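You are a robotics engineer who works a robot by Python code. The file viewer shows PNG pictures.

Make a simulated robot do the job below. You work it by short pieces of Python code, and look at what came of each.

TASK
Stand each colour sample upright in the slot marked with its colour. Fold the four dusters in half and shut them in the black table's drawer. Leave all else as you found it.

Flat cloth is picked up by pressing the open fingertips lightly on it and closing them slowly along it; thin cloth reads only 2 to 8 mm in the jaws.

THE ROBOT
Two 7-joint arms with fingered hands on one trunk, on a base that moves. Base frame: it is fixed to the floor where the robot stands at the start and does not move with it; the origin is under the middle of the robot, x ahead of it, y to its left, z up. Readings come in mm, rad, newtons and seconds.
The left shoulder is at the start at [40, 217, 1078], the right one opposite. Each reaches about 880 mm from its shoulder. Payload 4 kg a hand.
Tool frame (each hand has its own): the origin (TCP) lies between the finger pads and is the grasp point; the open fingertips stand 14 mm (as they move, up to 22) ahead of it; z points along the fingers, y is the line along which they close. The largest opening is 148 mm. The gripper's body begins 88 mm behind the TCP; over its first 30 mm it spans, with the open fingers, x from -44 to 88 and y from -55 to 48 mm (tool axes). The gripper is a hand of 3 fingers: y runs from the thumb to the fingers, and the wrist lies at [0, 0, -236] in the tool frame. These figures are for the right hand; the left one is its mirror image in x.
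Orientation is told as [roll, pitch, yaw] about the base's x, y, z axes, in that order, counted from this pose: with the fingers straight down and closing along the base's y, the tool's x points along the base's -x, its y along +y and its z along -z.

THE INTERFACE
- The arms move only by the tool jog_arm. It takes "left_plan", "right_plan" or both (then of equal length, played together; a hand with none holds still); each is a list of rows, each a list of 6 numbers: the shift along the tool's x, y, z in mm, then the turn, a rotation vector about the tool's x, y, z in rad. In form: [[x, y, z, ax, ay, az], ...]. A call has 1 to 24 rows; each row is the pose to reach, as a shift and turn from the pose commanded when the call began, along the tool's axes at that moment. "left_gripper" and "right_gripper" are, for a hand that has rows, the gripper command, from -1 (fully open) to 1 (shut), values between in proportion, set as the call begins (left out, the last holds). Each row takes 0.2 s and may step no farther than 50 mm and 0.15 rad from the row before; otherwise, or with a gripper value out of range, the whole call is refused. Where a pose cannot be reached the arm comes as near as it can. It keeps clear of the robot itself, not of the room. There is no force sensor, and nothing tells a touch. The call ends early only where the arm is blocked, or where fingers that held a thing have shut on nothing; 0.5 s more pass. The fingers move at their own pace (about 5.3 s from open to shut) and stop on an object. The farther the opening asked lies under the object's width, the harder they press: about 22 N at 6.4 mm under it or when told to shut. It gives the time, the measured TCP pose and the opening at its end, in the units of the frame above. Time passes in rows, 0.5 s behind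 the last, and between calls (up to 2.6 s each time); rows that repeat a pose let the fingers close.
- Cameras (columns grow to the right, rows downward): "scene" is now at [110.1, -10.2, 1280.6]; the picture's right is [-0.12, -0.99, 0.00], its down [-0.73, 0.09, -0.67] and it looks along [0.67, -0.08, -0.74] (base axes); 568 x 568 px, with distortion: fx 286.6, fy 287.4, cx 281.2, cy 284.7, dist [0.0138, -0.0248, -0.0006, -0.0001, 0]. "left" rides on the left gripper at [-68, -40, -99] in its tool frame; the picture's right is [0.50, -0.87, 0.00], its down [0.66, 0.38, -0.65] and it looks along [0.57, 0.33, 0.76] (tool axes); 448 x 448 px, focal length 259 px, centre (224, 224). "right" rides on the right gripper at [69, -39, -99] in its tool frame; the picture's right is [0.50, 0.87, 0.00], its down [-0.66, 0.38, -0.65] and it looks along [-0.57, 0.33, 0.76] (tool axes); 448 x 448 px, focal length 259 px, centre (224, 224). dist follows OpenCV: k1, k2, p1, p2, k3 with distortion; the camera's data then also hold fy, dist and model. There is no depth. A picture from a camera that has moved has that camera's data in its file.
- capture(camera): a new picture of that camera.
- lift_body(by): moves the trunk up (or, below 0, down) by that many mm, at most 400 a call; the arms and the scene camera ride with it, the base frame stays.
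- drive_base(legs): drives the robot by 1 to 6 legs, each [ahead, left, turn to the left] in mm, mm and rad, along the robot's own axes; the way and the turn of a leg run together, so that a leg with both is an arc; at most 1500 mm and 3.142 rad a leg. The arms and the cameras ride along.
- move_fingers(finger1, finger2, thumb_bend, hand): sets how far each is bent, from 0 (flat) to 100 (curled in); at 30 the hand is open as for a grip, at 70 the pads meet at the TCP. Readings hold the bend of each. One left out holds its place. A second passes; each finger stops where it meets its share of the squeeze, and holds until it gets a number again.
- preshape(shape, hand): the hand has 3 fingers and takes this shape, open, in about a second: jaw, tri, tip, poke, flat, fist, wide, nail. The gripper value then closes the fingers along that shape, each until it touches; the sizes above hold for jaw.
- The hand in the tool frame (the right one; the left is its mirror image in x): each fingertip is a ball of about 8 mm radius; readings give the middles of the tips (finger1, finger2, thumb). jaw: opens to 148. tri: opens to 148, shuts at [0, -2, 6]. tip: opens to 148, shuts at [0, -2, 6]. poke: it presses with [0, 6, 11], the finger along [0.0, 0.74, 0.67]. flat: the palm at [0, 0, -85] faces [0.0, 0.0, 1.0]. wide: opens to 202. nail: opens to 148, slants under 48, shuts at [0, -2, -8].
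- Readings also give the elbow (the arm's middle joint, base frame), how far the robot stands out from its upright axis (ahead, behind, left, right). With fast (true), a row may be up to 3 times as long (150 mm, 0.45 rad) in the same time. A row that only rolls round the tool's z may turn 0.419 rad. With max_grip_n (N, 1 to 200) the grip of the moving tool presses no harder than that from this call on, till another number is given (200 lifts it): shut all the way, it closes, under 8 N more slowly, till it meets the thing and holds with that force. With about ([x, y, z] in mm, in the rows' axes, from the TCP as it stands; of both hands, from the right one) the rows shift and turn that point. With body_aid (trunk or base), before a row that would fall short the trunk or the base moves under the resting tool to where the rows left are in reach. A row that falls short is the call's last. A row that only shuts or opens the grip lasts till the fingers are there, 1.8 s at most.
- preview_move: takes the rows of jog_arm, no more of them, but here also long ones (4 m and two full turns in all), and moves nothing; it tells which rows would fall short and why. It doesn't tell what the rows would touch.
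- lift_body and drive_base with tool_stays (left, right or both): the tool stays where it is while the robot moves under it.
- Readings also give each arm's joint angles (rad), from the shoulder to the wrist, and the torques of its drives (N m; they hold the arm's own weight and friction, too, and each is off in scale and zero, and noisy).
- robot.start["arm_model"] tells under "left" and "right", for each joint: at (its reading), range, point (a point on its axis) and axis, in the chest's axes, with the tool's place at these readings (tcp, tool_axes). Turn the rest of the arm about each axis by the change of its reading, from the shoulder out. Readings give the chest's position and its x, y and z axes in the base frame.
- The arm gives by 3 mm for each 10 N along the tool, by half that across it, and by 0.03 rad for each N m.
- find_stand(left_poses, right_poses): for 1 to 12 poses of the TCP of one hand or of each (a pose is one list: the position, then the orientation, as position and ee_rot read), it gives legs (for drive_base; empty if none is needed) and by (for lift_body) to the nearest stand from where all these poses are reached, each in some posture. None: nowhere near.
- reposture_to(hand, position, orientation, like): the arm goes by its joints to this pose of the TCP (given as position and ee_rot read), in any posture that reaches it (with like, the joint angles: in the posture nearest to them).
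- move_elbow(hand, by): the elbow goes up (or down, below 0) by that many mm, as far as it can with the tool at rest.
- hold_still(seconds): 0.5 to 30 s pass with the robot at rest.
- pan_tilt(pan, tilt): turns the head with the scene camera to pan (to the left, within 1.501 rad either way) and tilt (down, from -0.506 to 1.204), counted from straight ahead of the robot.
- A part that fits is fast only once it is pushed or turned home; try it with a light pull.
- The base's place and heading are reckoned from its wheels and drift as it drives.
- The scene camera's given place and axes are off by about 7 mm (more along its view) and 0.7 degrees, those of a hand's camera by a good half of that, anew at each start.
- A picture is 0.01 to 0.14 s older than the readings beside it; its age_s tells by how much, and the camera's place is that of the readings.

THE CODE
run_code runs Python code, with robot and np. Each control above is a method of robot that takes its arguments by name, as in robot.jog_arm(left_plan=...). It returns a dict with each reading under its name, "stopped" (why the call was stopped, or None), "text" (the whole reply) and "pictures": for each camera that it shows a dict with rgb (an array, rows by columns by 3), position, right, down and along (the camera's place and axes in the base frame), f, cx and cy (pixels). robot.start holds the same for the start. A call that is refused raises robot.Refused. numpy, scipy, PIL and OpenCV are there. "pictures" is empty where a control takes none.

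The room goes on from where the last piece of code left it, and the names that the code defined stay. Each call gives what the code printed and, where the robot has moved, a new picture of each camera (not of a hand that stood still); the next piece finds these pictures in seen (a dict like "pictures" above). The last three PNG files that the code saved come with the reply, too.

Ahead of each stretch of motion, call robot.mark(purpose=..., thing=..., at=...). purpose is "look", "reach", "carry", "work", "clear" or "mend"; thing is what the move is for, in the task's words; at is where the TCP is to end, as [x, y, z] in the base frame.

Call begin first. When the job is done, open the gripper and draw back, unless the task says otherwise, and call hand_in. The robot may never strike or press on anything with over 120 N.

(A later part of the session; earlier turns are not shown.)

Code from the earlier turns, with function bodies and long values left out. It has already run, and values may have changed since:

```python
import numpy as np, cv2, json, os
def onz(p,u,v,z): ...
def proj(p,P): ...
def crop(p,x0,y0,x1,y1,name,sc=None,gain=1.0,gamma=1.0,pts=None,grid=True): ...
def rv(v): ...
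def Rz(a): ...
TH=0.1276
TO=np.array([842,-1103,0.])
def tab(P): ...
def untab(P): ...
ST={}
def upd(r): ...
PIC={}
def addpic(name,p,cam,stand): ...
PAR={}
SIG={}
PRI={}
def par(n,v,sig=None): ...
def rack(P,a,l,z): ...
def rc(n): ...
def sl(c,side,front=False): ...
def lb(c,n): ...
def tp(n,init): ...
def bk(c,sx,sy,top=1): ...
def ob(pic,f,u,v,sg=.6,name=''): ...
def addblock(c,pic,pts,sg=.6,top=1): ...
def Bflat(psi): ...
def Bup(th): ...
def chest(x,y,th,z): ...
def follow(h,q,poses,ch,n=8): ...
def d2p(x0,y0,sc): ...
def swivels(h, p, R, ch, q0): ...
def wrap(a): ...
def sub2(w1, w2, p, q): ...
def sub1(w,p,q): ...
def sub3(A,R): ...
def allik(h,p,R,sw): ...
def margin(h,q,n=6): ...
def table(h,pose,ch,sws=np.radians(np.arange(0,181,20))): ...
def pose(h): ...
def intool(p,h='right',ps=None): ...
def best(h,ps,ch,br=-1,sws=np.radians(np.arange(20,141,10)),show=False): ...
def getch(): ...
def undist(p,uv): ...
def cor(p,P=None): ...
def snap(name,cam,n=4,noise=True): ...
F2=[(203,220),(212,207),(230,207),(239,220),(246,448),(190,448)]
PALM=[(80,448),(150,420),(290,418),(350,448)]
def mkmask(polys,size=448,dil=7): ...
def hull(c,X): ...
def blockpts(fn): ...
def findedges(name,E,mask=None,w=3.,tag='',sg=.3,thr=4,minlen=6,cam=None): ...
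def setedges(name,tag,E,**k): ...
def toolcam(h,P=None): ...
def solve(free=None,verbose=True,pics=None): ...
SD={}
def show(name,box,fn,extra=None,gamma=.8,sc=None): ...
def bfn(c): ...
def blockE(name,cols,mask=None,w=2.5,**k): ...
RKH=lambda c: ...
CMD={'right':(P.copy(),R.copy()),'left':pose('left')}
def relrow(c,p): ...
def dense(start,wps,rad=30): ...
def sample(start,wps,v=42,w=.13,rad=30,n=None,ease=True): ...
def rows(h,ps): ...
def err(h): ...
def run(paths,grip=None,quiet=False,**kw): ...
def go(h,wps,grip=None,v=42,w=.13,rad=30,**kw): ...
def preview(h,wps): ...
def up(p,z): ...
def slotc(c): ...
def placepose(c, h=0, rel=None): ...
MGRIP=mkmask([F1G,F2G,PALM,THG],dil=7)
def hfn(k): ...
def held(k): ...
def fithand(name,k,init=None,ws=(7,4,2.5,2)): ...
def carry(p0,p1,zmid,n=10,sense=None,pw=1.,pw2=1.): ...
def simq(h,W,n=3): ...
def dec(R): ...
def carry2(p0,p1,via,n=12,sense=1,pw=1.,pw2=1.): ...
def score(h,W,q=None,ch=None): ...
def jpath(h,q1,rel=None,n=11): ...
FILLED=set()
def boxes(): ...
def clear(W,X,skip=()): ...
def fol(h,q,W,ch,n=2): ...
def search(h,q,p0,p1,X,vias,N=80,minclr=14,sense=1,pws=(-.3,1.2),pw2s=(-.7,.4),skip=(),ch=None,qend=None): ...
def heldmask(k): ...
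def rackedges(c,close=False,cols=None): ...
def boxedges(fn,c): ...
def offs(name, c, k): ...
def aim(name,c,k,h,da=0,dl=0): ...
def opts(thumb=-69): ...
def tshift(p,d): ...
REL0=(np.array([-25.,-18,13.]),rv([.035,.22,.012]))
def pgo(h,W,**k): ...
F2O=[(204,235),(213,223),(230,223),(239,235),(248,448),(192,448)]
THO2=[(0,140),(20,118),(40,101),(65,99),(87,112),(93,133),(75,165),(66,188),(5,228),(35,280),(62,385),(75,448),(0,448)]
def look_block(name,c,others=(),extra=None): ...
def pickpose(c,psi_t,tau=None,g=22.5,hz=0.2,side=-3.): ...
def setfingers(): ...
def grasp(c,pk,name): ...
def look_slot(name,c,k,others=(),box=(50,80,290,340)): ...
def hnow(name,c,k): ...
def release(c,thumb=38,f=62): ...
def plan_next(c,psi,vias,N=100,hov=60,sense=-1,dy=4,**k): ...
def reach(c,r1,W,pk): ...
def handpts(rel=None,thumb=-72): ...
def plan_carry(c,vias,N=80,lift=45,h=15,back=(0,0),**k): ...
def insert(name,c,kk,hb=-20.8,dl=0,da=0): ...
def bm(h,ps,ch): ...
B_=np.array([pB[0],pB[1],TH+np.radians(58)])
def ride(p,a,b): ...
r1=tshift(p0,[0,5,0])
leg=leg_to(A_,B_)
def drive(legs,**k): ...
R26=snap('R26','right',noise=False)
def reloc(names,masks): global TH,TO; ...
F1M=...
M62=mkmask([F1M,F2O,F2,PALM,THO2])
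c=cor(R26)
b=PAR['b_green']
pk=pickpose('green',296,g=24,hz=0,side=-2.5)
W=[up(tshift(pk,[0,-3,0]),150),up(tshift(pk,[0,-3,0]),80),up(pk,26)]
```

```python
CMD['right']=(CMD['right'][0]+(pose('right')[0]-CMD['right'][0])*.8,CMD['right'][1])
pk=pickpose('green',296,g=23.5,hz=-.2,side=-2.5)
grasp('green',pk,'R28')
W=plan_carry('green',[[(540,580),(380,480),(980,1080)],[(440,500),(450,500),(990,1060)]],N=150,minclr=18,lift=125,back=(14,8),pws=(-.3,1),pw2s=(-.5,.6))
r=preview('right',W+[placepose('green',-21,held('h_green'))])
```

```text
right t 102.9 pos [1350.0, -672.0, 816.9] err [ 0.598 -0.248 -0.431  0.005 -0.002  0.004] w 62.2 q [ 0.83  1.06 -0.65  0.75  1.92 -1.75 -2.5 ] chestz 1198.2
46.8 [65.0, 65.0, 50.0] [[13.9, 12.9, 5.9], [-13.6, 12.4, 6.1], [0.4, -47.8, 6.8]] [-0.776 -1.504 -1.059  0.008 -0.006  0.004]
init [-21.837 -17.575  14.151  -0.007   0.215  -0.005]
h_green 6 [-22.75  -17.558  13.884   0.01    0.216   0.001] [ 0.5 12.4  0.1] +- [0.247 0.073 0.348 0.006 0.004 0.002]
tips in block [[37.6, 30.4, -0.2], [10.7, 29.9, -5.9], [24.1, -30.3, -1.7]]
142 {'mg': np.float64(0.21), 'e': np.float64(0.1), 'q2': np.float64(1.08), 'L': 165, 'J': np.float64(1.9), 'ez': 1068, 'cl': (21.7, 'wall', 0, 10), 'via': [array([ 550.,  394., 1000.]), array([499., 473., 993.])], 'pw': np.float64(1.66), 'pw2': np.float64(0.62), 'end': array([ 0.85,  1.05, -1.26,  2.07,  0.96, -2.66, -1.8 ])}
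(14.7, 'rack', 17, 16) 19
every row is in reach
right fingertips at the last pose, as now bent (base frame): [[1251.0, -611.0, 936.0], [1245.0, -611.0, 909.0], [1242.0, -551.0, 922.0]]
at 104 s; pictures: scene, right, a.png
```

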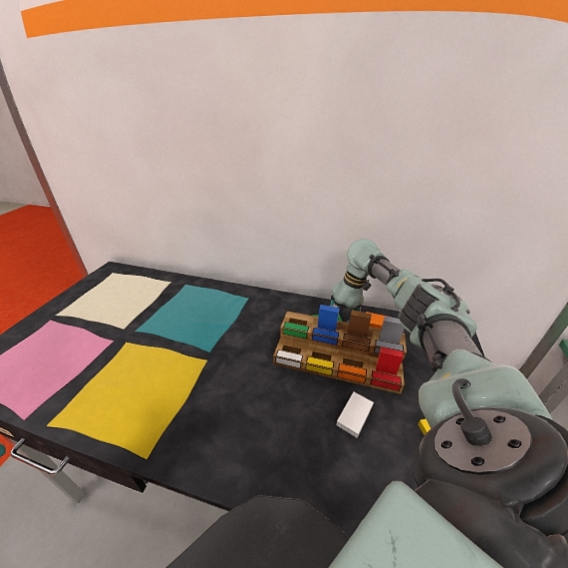

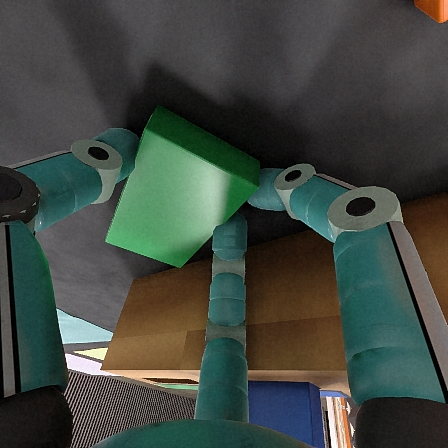

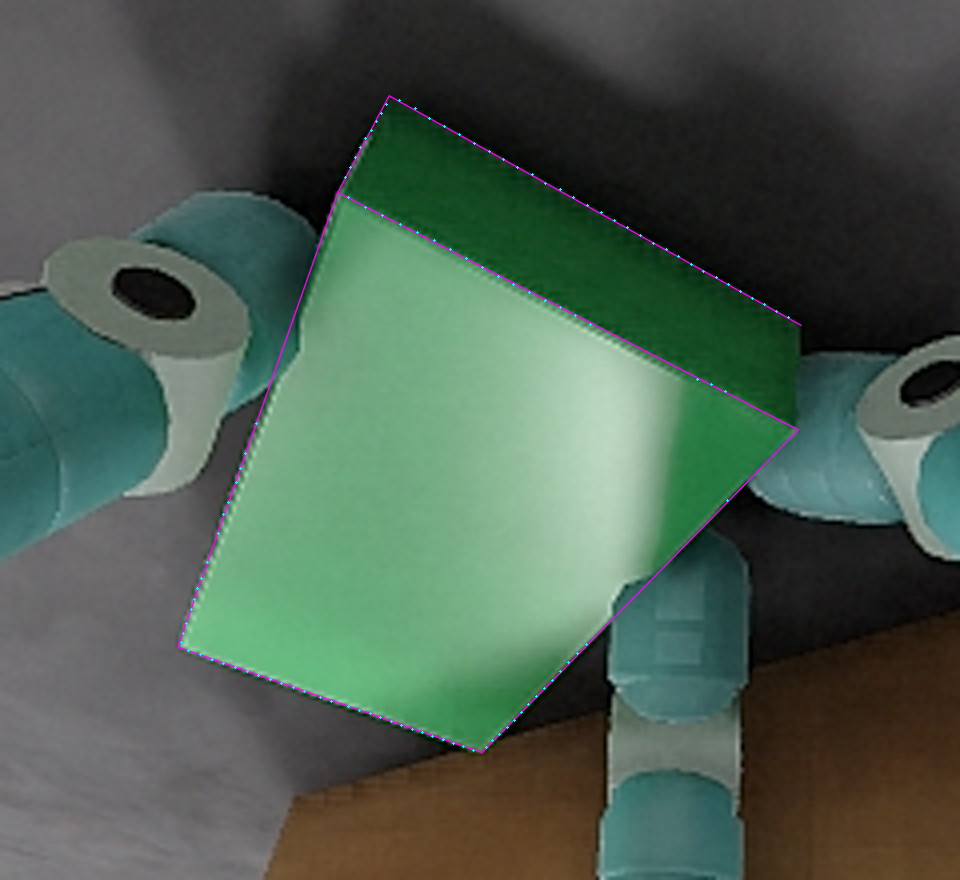

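```python
robot.mark(purpose='carry',thing='green colour sample',at=placepose('green',-21.5,held('h_green'))[0].round().tolist())
if pgo('right',W,w=.145,rad=10): kk=look_slot('R29','green','h_green');print(ST['right_elbow'])
```

```text
right t 108.4 pos [1240.9, -597.8, 959.2] err [-0.096 -0.26   0.147  0.002  0.006  0.003] w 46.6 q [ 0.86  1.05 -1.3   2.07  0.95 -2.65 -1.76] chestz 1197.7
h_green_R29 6 [-22.274 -16.831  13.317   0.026   0.225  -0.007] [ 1.5 12.9 -0.4] +- [0.27  0.08  0.383 0.006 0.004 0.002]
R29 edges 31 n [ 0.4   -0.631 -0.203  0.001 -0.001  0.   ] +- [0.315 0.248 0.194] 
 offset a,l,h [ 0.081 -0.917 15.376] turn [-0.276 -0.042  0.302]
[1137.0, -867.0, 1069.0]
at 108 s; pictures: scene, right, a.png
```

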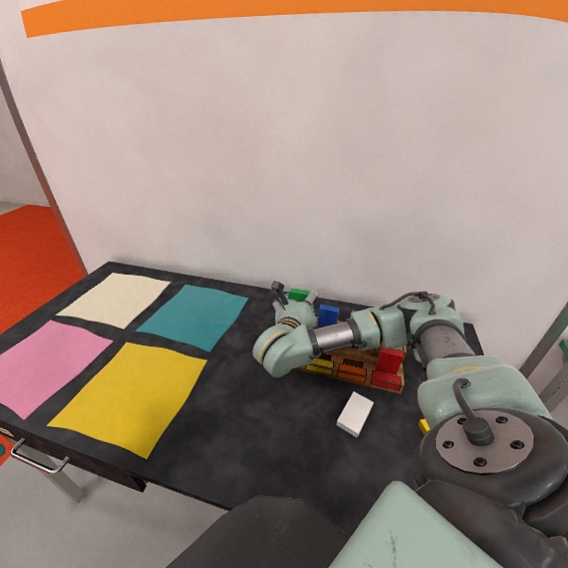

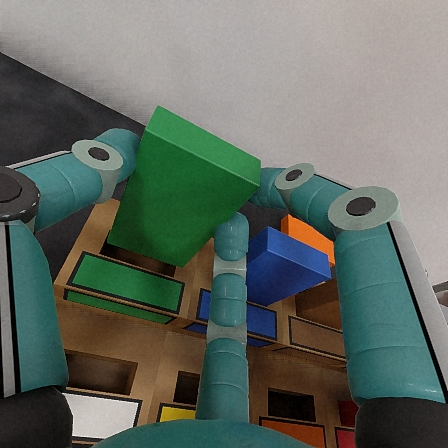

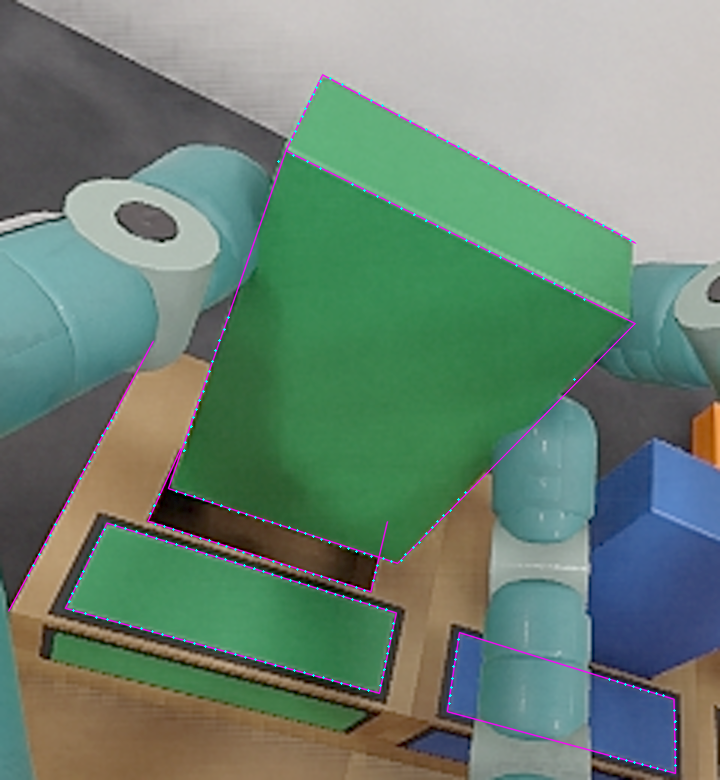

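```python
if insert('R29','green',kk):
    release('green',38)
    def plan_next(c,psi,vias,N=100,hov=60,sense=-1,dy=4,off=(0,0),minclr=14,**k):
        p0=CMD['right'];r1=tshift(p0,[0,dy,0]);r2=tshift(p0,[6,dy,-35]);pk=pickpose(c,psi);ch=getch();X=opts(-70)
        q=fol('right',np.array(ST['right_joint angles']),[r1,r2],ch)[0][-1];hv=up(pk,hov);hv=(hv[0]+Rz(TH)@[*off,0],hv[1])
        W,inf=search('right',q,r2,hv,X,vias,N=N,sense=sense,pws=(-1,.4),pw2s=(-.5,.8),minclr=minclr,**k)
        W=[r2]+W+[up(pk,26)];Q,e,ez=fol('right',np.array(ST['right_joint angles']),W+[pk,up(pk,45)],ch);print('at pick',Q[-2].round(2),round(e,1),'clear',clear(sample(r2,W[1:],rad=8),X,skip=[c]),clear([pk],handpts(None,-72),skip=[c,'table']))
        return r1,W,pk
    r1,W,pk=plan_next('orange',265,[[(380,450),(400,480),(1000,1080)],[(520,580),(200,300),(1000,1100)]],N=200,dy=5,hov=130,minclr=18)
```

```text
right t 110.0 pos [1239.4, -596.3, 940.8] err [ 3.564 -1.271 -1.968  0.001  0.01   0.009] w 46.6 q [ 0.84  1.03 -1.33  2.03  0.9  -2.62 -1.74] chestz 1197.8
h_green_R29b 5 [-20.47  -16.642  11.932   0.031   0.224  -0.038] [ 1.7 12.9 -2.2] +- [0.305 0.128 0.468 0.007 0.004 0.003]
shift in hand [ 1.804  0.188 -1.385  0.004 -0.001 -0.032]
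RESISTS
at 110 s; pictures: scene, right
```

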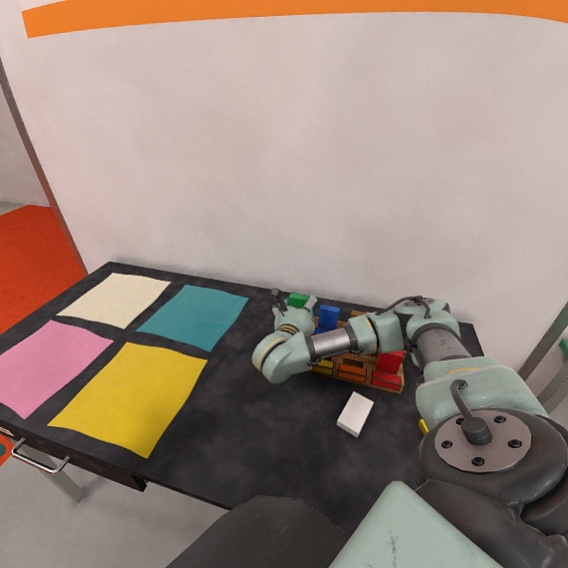

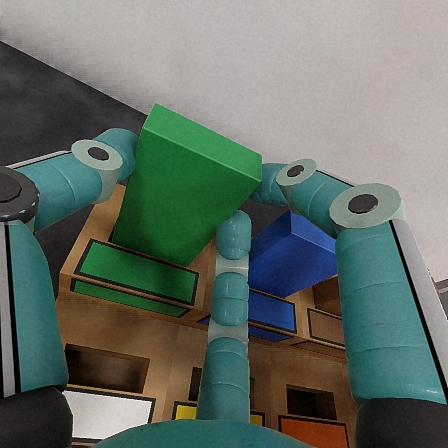

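```python
crop(PIC['R29b'],80,200,220,310,'b.png',gamma=.6,grid=False)
robot.mark(purpose='mend',thing='green colour sample',at=placepose('green',-21.5,held('h_green'))[0].round().tolist())
go('right',[up(CMD['right'],9.5)],v=8)
kk=look_slot('R30','green','h_green',box=(80,200,220,310))
crop(PIC['R30'],80,200,220,310,'c.png',gamma=.6,grid=False)
```

```text
right t 110.9 pos [1240.3, -598.2, 945.9] err [-0.555  0.703 -0.261 -0.001  0.001  0.005] w 46.6 q [ 0.84  1.04 -1.31  2.04  0.93 -2.63 -1.75] chestz 1197.7
h_green_R30 6 [-21.537 -16.277  12.601   0.041   0.208  -0.036] [ 2.4 11.9 -2. ] +- [0.266 0.075 0.38  0.007 0.004 0.002]
R30 edges 29 n [ 0.49  -0.789 -0.477  0.001 -0.001  0.001] +- [0.294 0.23  0.195] 
 offset a,l,h [-2.045 -2.735  2.773] turn [-1.399  1.254  0.827]
at 111 s; pictures: scene, right, b.png, a.png, c.png
```

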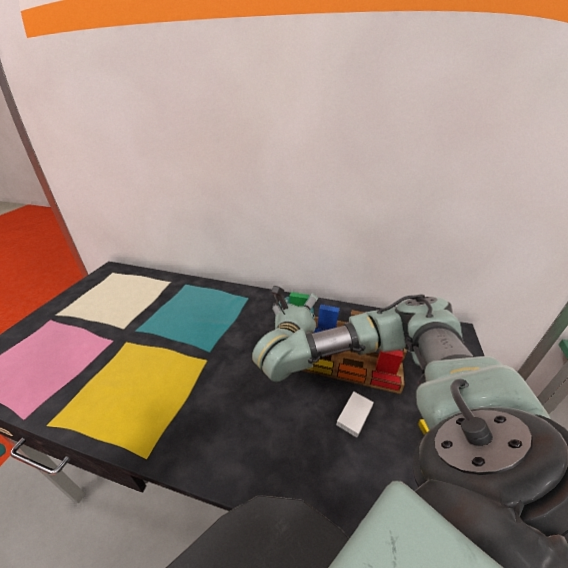

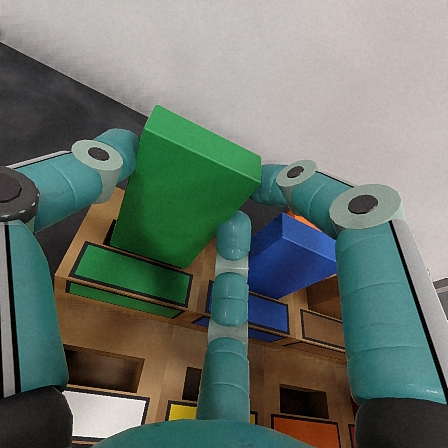

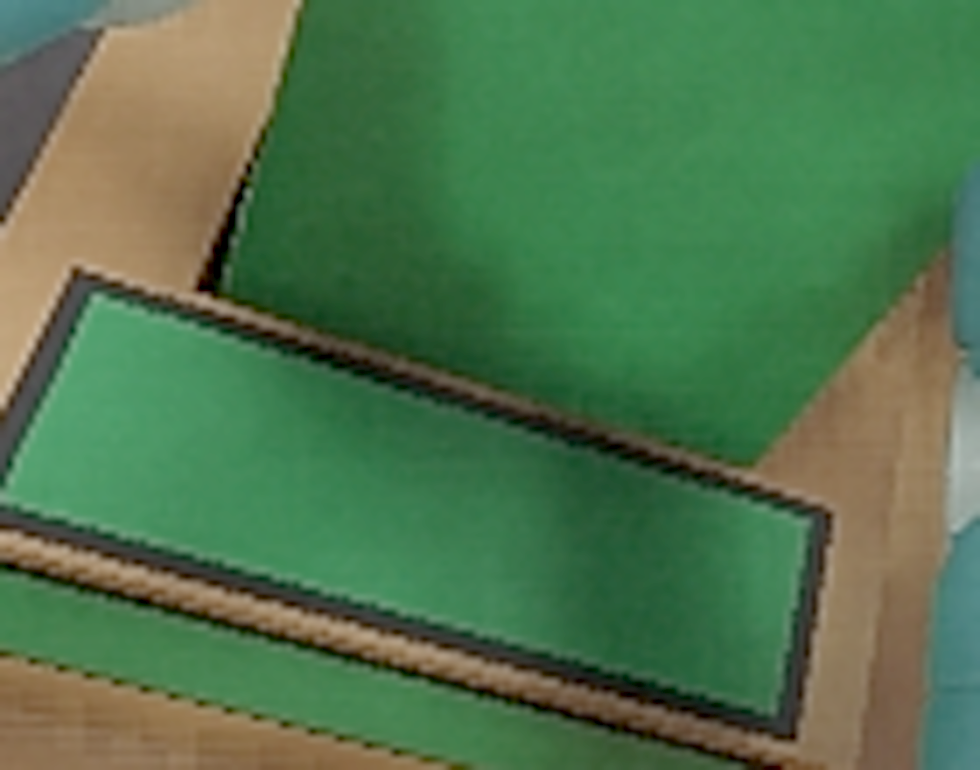

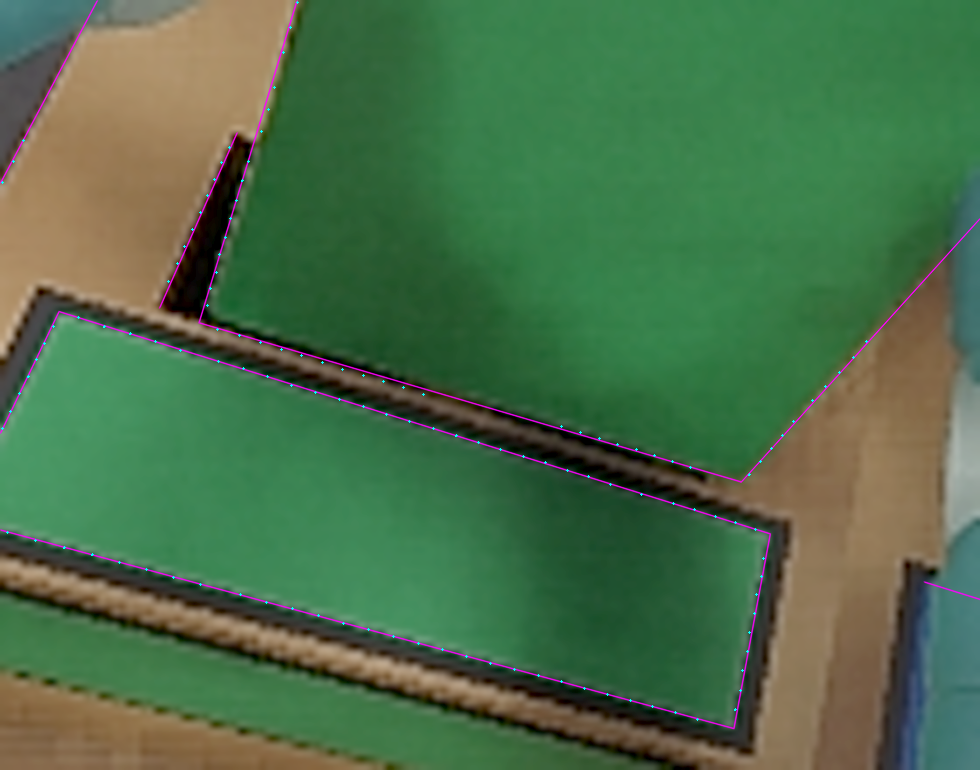

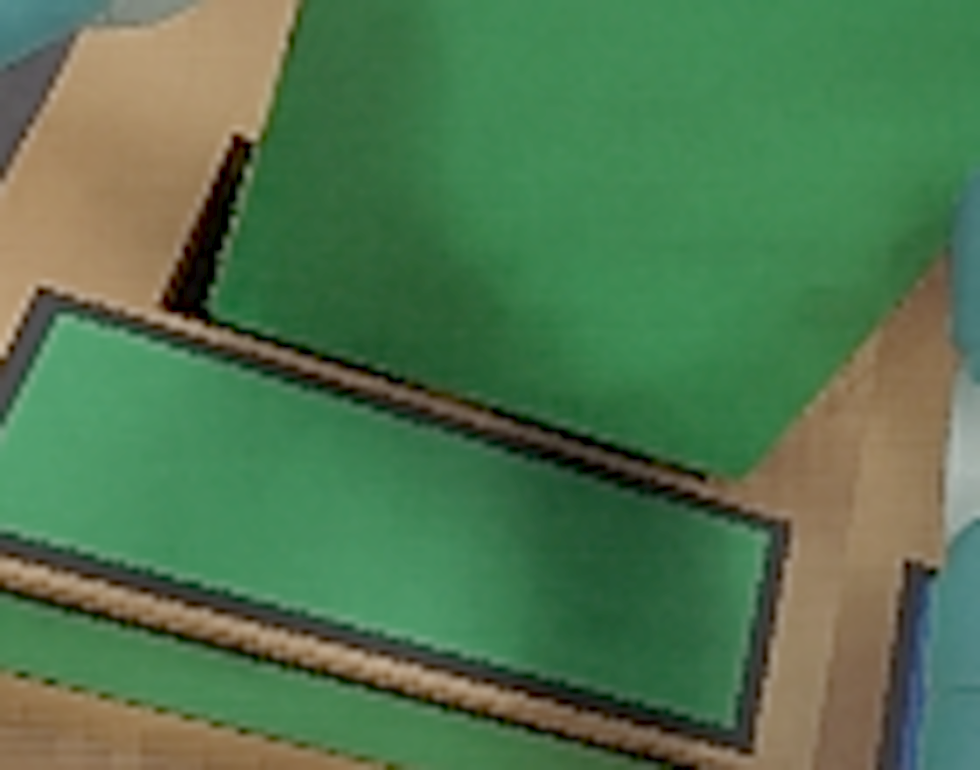

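```python
go('right',[aim('R30','green',kk,4)],v=12)
kk=look_slot('R31','green','h_green',box=(80,200,220,310))
crop(PIC['R31'],80,200,220,310,'c.png',gamma=.6,grid=False)
```

```text
right t 111.4 pos [1240.4, -596.3, 947.5] err [ 0.329 -0.025 -0.46   0.006 -0.002  0.003] w 46.6 q [ 0.83  1.03 -1.3   2.04  0.92 -2.65 -1.72] chestz 1197.7
h_green_R31 5 [-20.628 -17.233   9.059   0.069   0.189  -0.008] [ 3.9 10.8 -0.5] +- [0.312 0.139 0.465 0.007 0.004 0.003]
R31 edges 25 n [ 0.276 -1.1   -0.282  0.    -0.001 -0.001] +- [0.298 0.251 0.211] 
 offset a,l,h [-4.501  2.783  6.761] turn [1.592 1.2   1.809]
at 111 s; pictures: scene, right, a.png, c.png
```

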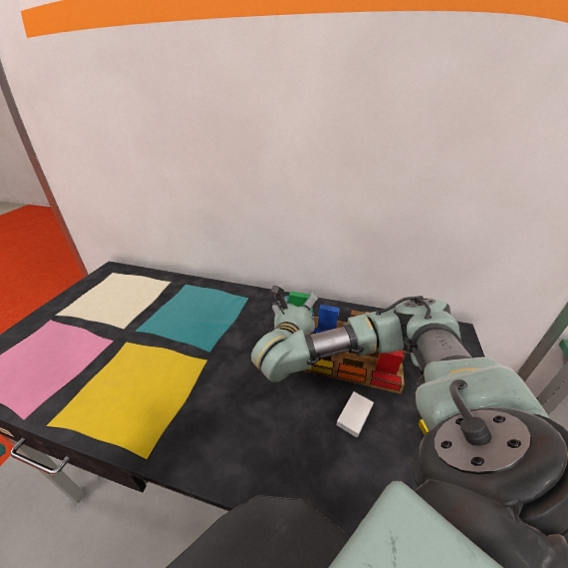

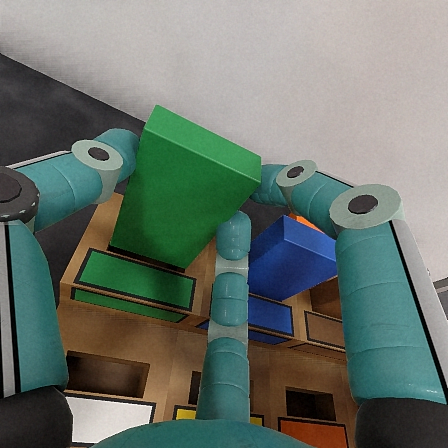

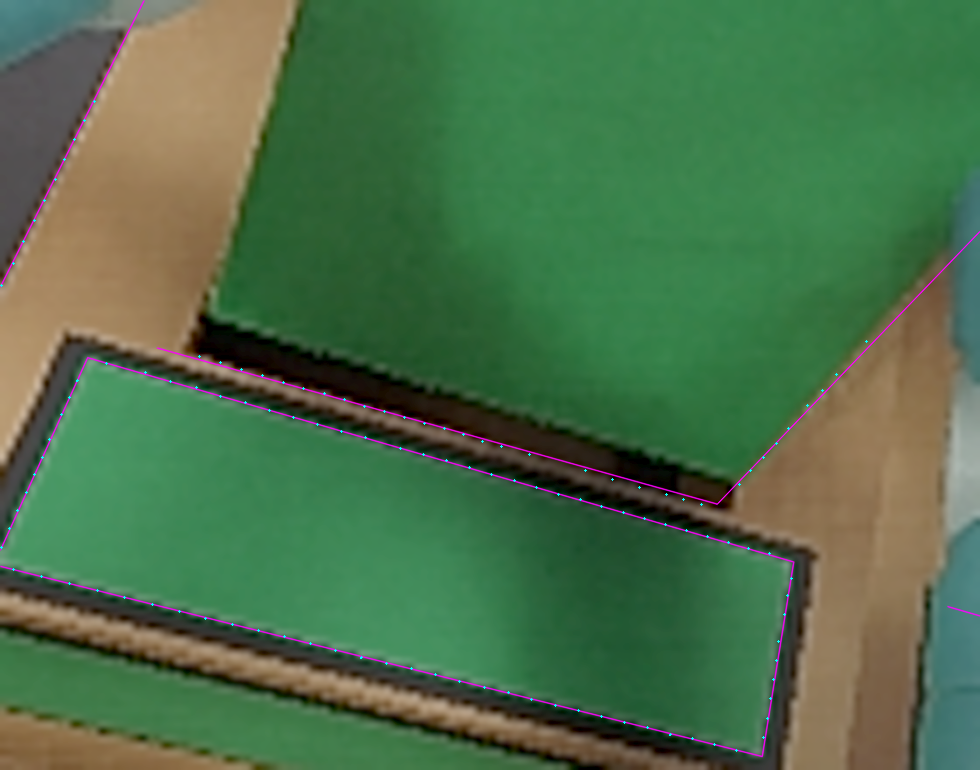

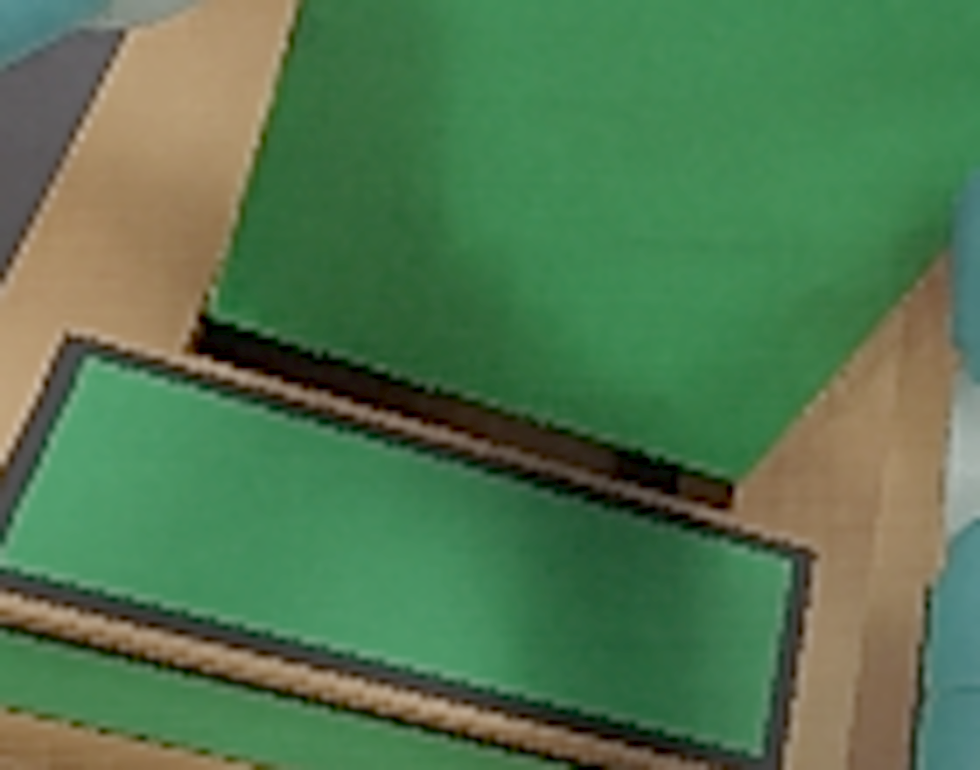

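```python
PAR[kk]=PAR['h_green_R30'].copy();PAR[kk][2]+=.5
fithand('R31',kk,ws=(2,1.5,1.5));PAR['h_green']=PAR[kk].copy()
cc=cor(PIC['R31']);mk=MGRIP|heldmask(kk)|mkmask([hull(cc,np.array([slotc(f)+Rz(PAR['rp'][2])@[i*9,j*25,z] for i in(-1,1) for j in(-1,1) for z in(0,69)])) for f in FILLED])
print(setedges('R31','rack',rackedges(cc,True),mask=mk,w=1.5));solve(free=['n_R31'],pics=['R31'],verbose=False)
print(offs('R31','green',kk)[:2]);show('R31',(80,90,280,310),'a.png',gamma=.6)
```

```text
h_green_R31 6 [-21.585 -16.119  12.945   0.027   0.212  -0.037] [ 1.6 12.2 -2.1] +- [0.28  0.082 0.402 0.007 0.004 0.002]
26
(array([0.058, 0.091, 4.991]), array([-0.314, -0.049, -0.396]))
at 111 s; pictures: a.png
```

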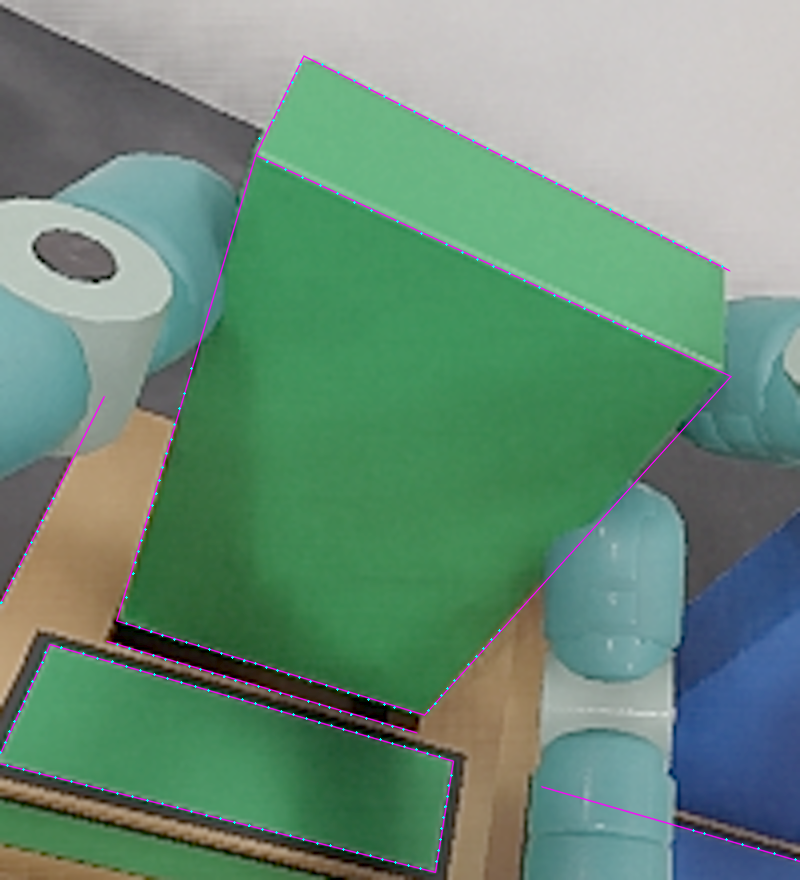

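```python
def look_slot(name,c,k,others=(),box=(50,80,290,340),ws=(5,3,2)):
    p=snap(name,'right',n=6);kk=k+'_'+name;fithand(name,kk,PAR[k],ws=ws);PAR[k]=PAR[kk].copy()
    SIG['n_'+name]=np.array([1.,1,1,.002,.002,.002])
    for it,w in enumerate((3,1.5,1.5)):
        cc=cor(p);mk=MGRIP|heldmask(kk)|mkmask([hull(cc,np.array([slotc(f)+Rz(PAR['rp'][2])@[i*9,j*25,z] for i in(-1,1) for j in(-1,1) for z in(0,69)])) for f in FILLED if f!=c])
        n=setedges(name,'rack',rackedges(cc,True),mask=mk,w=w)
        solve(free=['n_'+name],pics=[name],verbose=False)
    o=offs(name,c,kk);print(name,'edges',n,'n',PAR['n_'+name],'+-',SD['n_'+name][:3],'\n offset a,l,h',o[0],'turn',o[1]);show(name,box,'a.png',gamma=.65);return kk
k0=kk
go('right',[(CMD['right'][0]+Rz(TH)@[0,.1,-3.3],CMD['right'][1])])
kk=look_slot('R32','green','h_green',ws=(1.2,),box=(80,200,220,310));print(offs('R32','green',k0)[:2])
```

```text
right t 111.9 pos [1240.9, -595.9, 943.5] err [-0.249 -0.266  0.211  0.006 -0.002  0.002] w 46.6 q [ 0.83  1.02 -1.31  2.02  0.9  -2.64 -1.72] chestz 1197.7
h_green_R32 6 [-21.618 -16.114  12.996   0.027   0.212  -0.037] [ 1.5 12.1 -2.1] +- [0.283 0.082 0.408 0.007 0.004 0.002]
R32 edges 26 n [ 0.246 -0.868  0.012  0.001 -0.001  0.001] +- [0.292 0.24  0.193] 
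 offset a,l,h [0.606 0.624 1.251] turn [-0.265 -0.08  -0.493]
(array([0.573, 0.628, 1.293]), array([-0.266, -0.092, -0.459]))
at 112 s; pictures: scene, right, a.png
```

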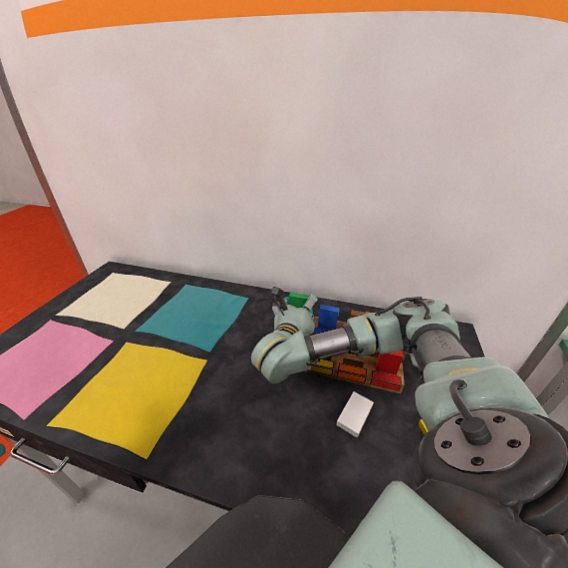

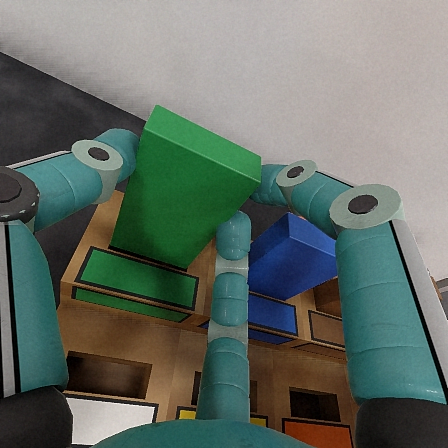

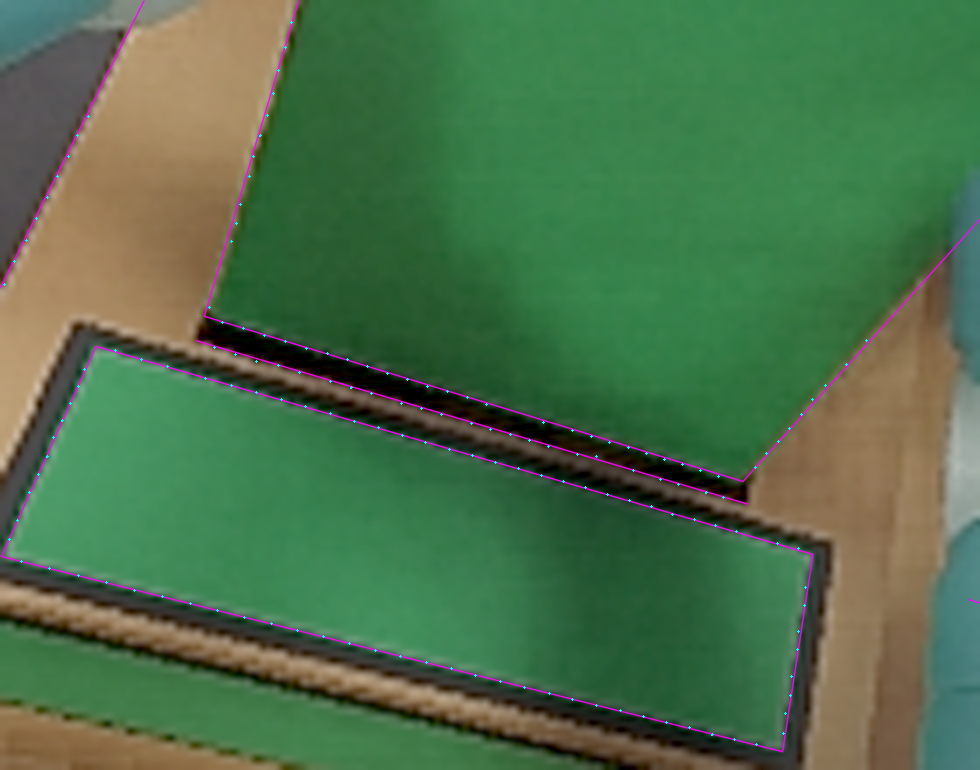

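```python
def enter(name,c,kk,hb=-20.8,gain=1.):
    o=offs(name,c,kk)[0];P,R=CMD['right'];f=lambda h,dl=0:(P+Rz(PAR['rp'][2])@[-o[0]*gain,-o[1]*gain+dl,h-o[2]],R)
    run({'right':[f(min(o[2],1.5)-.3),f(-1.),f(-3.5),f(-6)]})
    p=snap(name+'b','right',noise=False);fithand(name+'b',kk+'b',PAR[kk],ws=(3,2));d=PAR[kk+'b']-PAR[kk];e=err('right');print('shift in hand',d)
    if d[0]+e[0]>2.2 or np.abs(d[3:]).max()>.04: print('RESISTS');return False
    go('right',[f(hb,-.4)],v=8);return True
ok=enter('R32','green',kk)
if ok: release('green',38)
def plan_next(c,psi,vias,N=100,hov=60,sense=-1,dy=4,off=(0,0),minclr=14,**k):
    p0=CMD['right'];r1=tshift(p0,[0,dy,0]);r2=tshift(p0,[6,dy,-35]);pk=pickpose(c,psi);ch=getch();X=opts(-70)
    q=fol('right',np.array(ST['right_joint angles']),[r1,r2],ch)[0][-1];hv=up(pk,hov);hv=(hv[0]+Rz(TH)@[*off,0],hv[1])
    W,inf=search('right',q,r2,hv,X,vias,N=N,sense=sense,pws=(-1,.4),pw2s=(-.5,.8),minclr=minclr,**k)
    W=[r2]+W+[up(pk,26)];Q,e,ez=fol('right',np.array(ST['right_joint angles']),W+[pk,up(pk,45)],ch);print('at pick',Q[-2].round(2),round(e,1),'clear',clear(sample(r2,W[1:],rad=8),X,skip=[c]),clear([pk],handpts(None,-72),skip=[c,'table']))
    return r1,W,pk
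if ok: r1,W,pk=plan_next('orange',265,[[(380,450),(400,480),(1000,1080)],[(520,580),(200,300),(1000,1100)]],N=200,dy=5,hov=130,minclr=18)
```

```text
right t 113.1 pos [1240.4, -596.9, 936.5] err [ 0.003  0.035  0.156  0.004 -0.     0.003] w 46.6 q [ 0.82  1.02 -1.32  2.01  0.88 -2.62 -1.72] chestz 1197.7
h_green_R32b 6 [-21.652 -16.109  13.472   0.023   0.218  -0.041] [ 1.3 12.5 -2.3] +- [0.262 0.077 0.376 0.006 0.004 0.003]
shift in hand [-0.034  0.005  0.476 -0.004  0.006 -0.004]
right t 113.8 pos [1240.1, -597.7, 922.2] err [ 0.421  0.396 -0.324  0.003 -0.     0.003] w 46.6 q [ 0.81  1.01 -1.35  1.98  0.85 -2.59 -1.71] chestz 1197.7
[62.0, 62.0, 40.0] [[19.9, 12.3, 5.8], [-19.1, 13.6, 6.1], [0.1, -68.7, 5.7]] [ 0.04   0.947  0.226  0.004 -0.     0.002]
191 {'mg': np.float64(0.07), 'e': np.float64(0.0), 'q2': np.float64(1.36), 'L': 323, 'J': np.float64(2.3), 'ez': 1040, 'cl': (26.3, 'in green', 0, 2), 'via': [array([ 432.,  452., 1030.]), array([ 545.,  272., 1007.])], 'pw': np.float64(0.41), 'pw2': np.float64(1.69), 'end': array([ 0.36,  1.36,  0.01,  0.98,  2.06, -2.04, -1.95])}
at pick [ 0.31  1.18 -0.01  0.81  1.82 -1.74 -2.23] 0.1 clear (22.3, 'in green', 0, 0) (21.5, 'wall', 0, 5)
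at 115 s; pictures: scene, right
```

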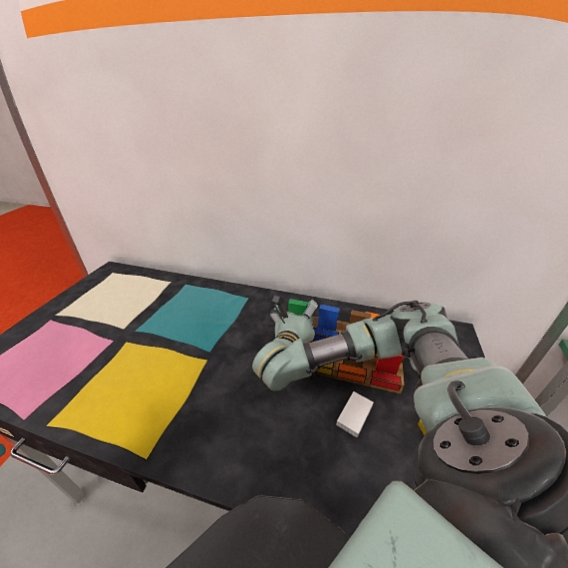

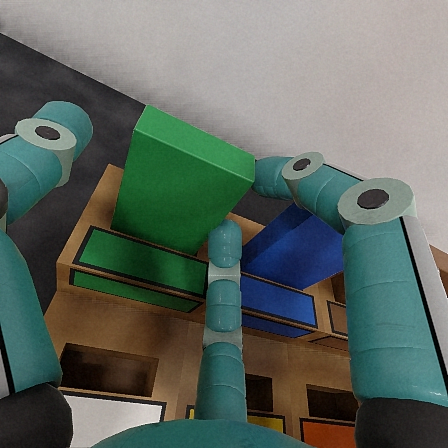

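```python
if reach('orange',r1,W,pk):
    setfingers();look_block('R33','orange')
```

```text
right t 120.4 pos [1390.0, -818.9, 842.1] err [ 0.695 -0.762  0.776  0.003 -0.002 -0.002] w 67.2 q [ 0.48  1.42 -0.69  0.89  2.21 -1.45 -2.3 ] chestz 1197.7
[66.0, 66.0, 40.0] [[13.5, 7.3, 6.5], [-12.7, 8.2, 6.4], [0.1, -68.7, 5.7]]
orange [7] moved [-0.477  0.399 -0.001] sd [0.078 0.071 0.002]
n [ 0.005 -0.005  0.196 -0.    -0.    -0.   ]
at 121 s; pictures: scene, right, a.png
```

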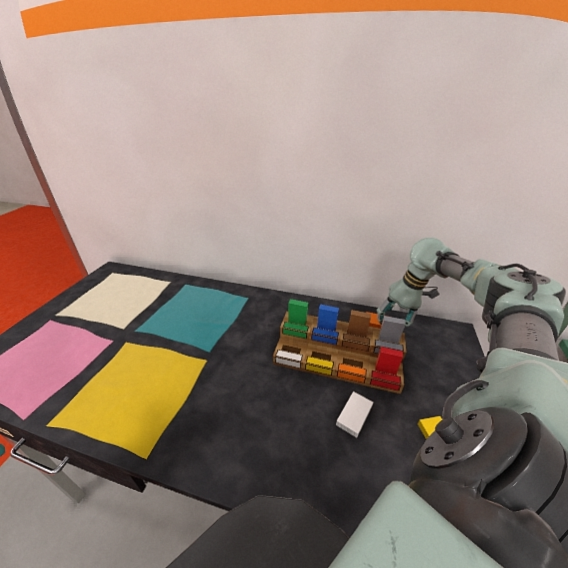

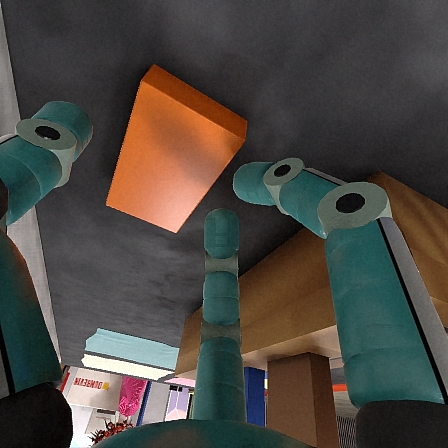

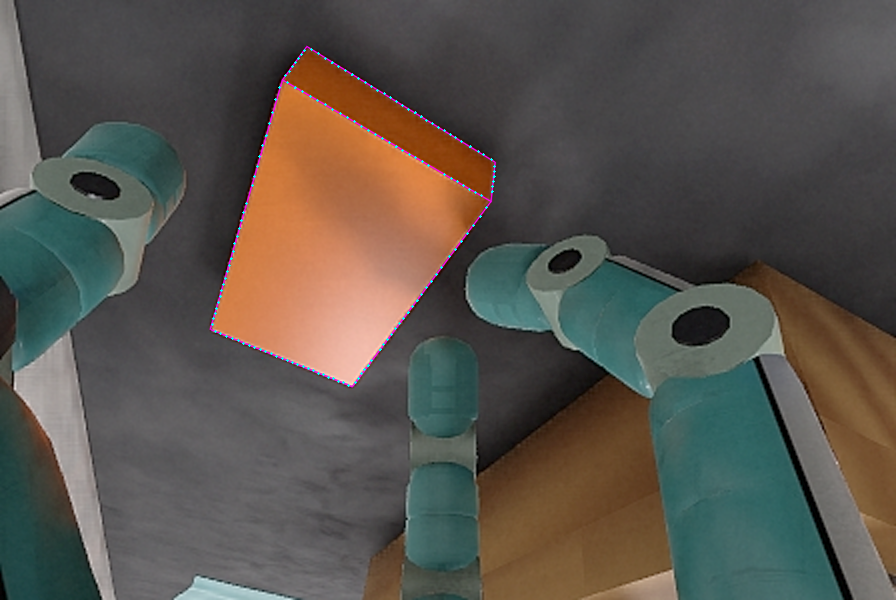

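```python
pk=pickpose('orange',265,g=23.3,hz=0,side=-3.3)
grasp('orange',pk,'R34')
print(tab([*ST['robot x, y, heading'][:2],0]),np.degrees(ST['robot x, y, heading'][2]-TH))
for phi in(10,20,30):
  for a in(-270,-330):
    for l in(300,360,420):
        p=untab([a,l,0]);ch=chest(p[0],p[1],TH+np.radians(phi),1198)
        print(phi,a,l,'pick y,w',[float(bm('right',pickpose(c,ps),ch)) for c,ps in[('yellow',206),('white',341),('white',161)]],'place o,y,w',[float(min(bm('right',placepose(c,h,REL0),ch) for h in(20,-21))) for c in('orange','yellow','white')])
```

```text
right t 122.2 pos [1388.5, -819.6, 817.3] err [ 0.793  0.001 -0.676  0.004 -0.002 -0.002] w 61.9 q [ 0.46  1.37 -0.69  0.84  2.18 -1.42 -2.34] chestz 1197.8
46.6 [65.0, 64.0, 51.0] [[12.2, 12.5, 6.5], [-13.6, 12.5, 6.2], [0.4, -47.4, 7.0]] [-0.014 -1.435 -2.038  0.005 -0.002 -0.002]
init [-22.268 -17.45   15.12   -0.005   0.211   0.001]
h_orange 6 [-23.491 -18.429  13.225   0.031   0.196   0.025] [ 1.8 11.2  1.4] +- [0.244 0.073 0.343 0.006 0.004 0.002]
tips in block [[37.2, 29.9, -0.5], [11.9, 30.5, -5.8], [23.8, -29.7, -0.6]]
[-224.271  297.194    0.   ] 58.397719962157566
10 -270 300 pick y,w [0.53, 0.35, 0.72] place o,y,w [0.72, 0.58, -1.0]
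10 -270 360 pick y,w [0.54, 0.29, 0.81] place o,y,w [0.67, 0.73, 0.52]
10 -270 420 pick y,w [0.59, 0.23, 0.72] place o,y,w [0.6, 0.68, 0.67]
10 -330 300 pick y,w [0.77, 0.13, 0.66] place o,y,w [0.67, 0.53, -1.0]
10 -330 360 pick y,w [0.78, 0.18, 0.82] place o,y,w [0.69, 0.66, -1.0]
10 -330 420 pick y,w [0.83, 0.21, 0.97] place o,y,w [0.63, 0.69, 0.63]
20 -270 300 pick y,w [0.4, 0.43, 0.76] place o,y,w [0.62, 0.74, 0.56]
20 -270 360 pick y,w [0.42, 0.36, 0.65] place o,y,w [0.53, 0.66, 0.73]
20 -270 420 pick y,w [0.48, 0.3, 0.57] place o,y,w [0.47, 0.56, 0.71]
20 -330 300 pick y,w [0.63, 0.25, 0.91] place o,y,w [0.72, 0.69, 0.53]
20 -330 360 pick y,w [0.65, 0.2, 0.89] place o,y,w [0.74, 0.71, 0.7]
20 -330 420 pick y,w [0.71, 0.21, 0.8] place o,y,w [0.66, 0.75, 0.7]
30 -270 300 pick y,w [0.29, 0.49, 0.61] place o,y,w [0.49, 0.63, 0.66]
30 -270 360 pick y,w [0.33, 0.43, 0.5] place o,y,w [0.41, 0.53, 0.62]
30 -270 420 pick y,w [0.41, 0.34, 0.43] place o,y,w [0.36, 0.43, 0.57]
30 -330 300 pick y,w [0.51, 0.33, 0.83] place o,y,w [0.68, 0.77, 0.76]
30 -330 360 pick y,w [0.55, 0.29, 0.72] place o,y,w [0.6, 0.71, 0.78]
30 -330 420 pick y,w [0.62, 0.21, 0.66] place o,y,w [0.55, 0.62, 0.76]
at 123 s; pictures: scene, right, a.png
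```

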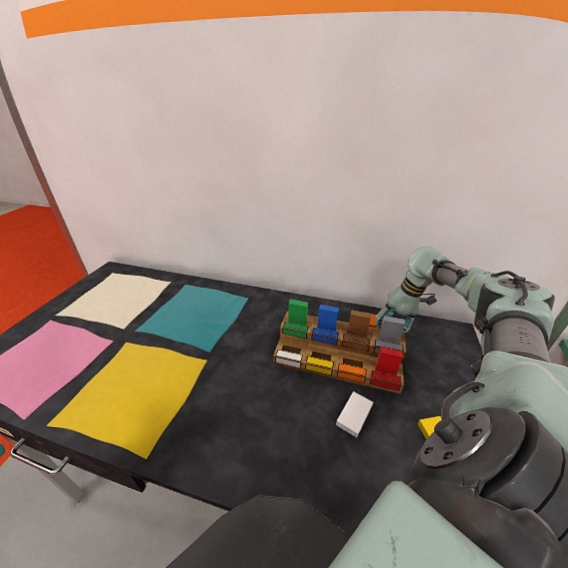

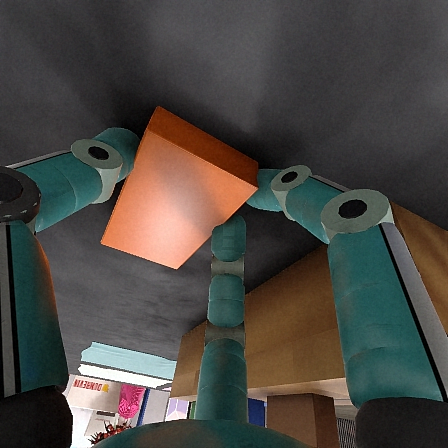

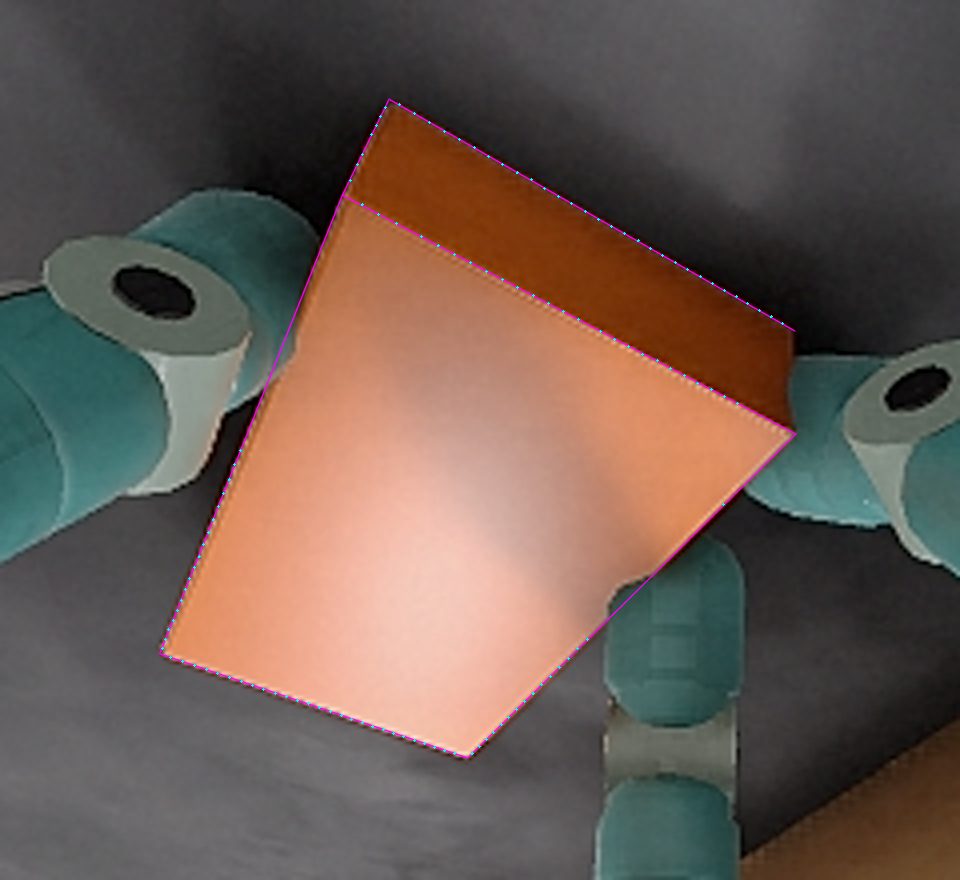

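```python
B_=np.array(ST['robot x, y, heading']);pC=untab([-310,390,0]);C_=np.array([pC[0],pC[1],TH+np.radians(30)])
rel=held('h_orange');rel=(rel[0],rv([.01,.01,0])@rel[1]);X=handpts(rel,-47);pl=placepose('orange',15,rel);chB=getch();chC=chest(C_[0],C_[1],C_[2],1198)
p0=CMD['right'];pa=up(p0,40);pb=up(p0,140)
for yaw,pit in[(330,35),(345,50),(360,55)]:
    mid=(untab([385,285,985]),Bflat(TH+np.radians(yaw))@rv([0,np.radians(pit),0]))
    W1=[pa,pb]+carry2(pb,mid,[untab([570,230,1040]),untab([450,280,1040])],pw=1.3,pw2=.8)
    Q,e,ez=fol('right',np.array(ST['right_joint angles']),W1,chB);q=Q[-1];mg=[min(margin('right',x,7) for x in Q)];Qs=[]
    for t in np.linspace(0,1,11)[1:]:
        b=B_+(C_-B_)*t;q=fol('right',q,[mid],chest(b[0],b[1],b[2],1198))[0][-1];Qs.append(q)
    mg.append(min(margin('right',x,7) for x in Qs))
    W2=carry2(mid,up(pl,8),[untab([380,285,960])])+[pl];Q2,e2,ez2=fol('right',q,W2,chC);mg.append(min(margin('right',x,7) for x in Q2))
    print(yaw,pit,np.round(mg,2),Q[-1].round(2),q.round(2),Q2[-1].round(2),clear(sample(p0,W1,rad=8)[1:],X),clear(W2,X))
```

```text
330 35 [0.11 0.06 0.07] [ 0.84  1.47 -0.87  2.34  2.25 -2.76 -1.24] [ 0.96  0.81 -0.7   1.79  1.78 -2.8  -2.02] [ 0.58  1.01 -1.08  1.99  0.13 -1.73 -2.52] (37.3, 'in brown', 10, 17) (14.7, 'rack', 12, 16)
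345 50 [0.06 0.06 0.42] [ 0.95  1.45 -1.18  2.45  1.92 -2.8  -1.32] [ 0.85  0.94 -0.8   2.03  1.21 -2.32 -2.46] [ 0.62  1.02 -1.14  1.99  0.14 -1.75 -2.48] (31.5, 'in brown', 12, 17) (14.7, 'rack', 12, 16)
360 55 [0.06 0.06 0.1 ] [ 0.11  1.57 -0.49  2.45  1.2  -2.18 -1.96] [ 0.6   1.01 -0.57  2.13  0.92 -1.92 -2.92] [ 0.38  0.92 -0.78  1.99  0.04 -1.63 -2.73] (33.1, 'in brown', 13, 17) (14.7, 'rack', 12, 16)
at 123 s; pictures: none, as the robot has not moved
```

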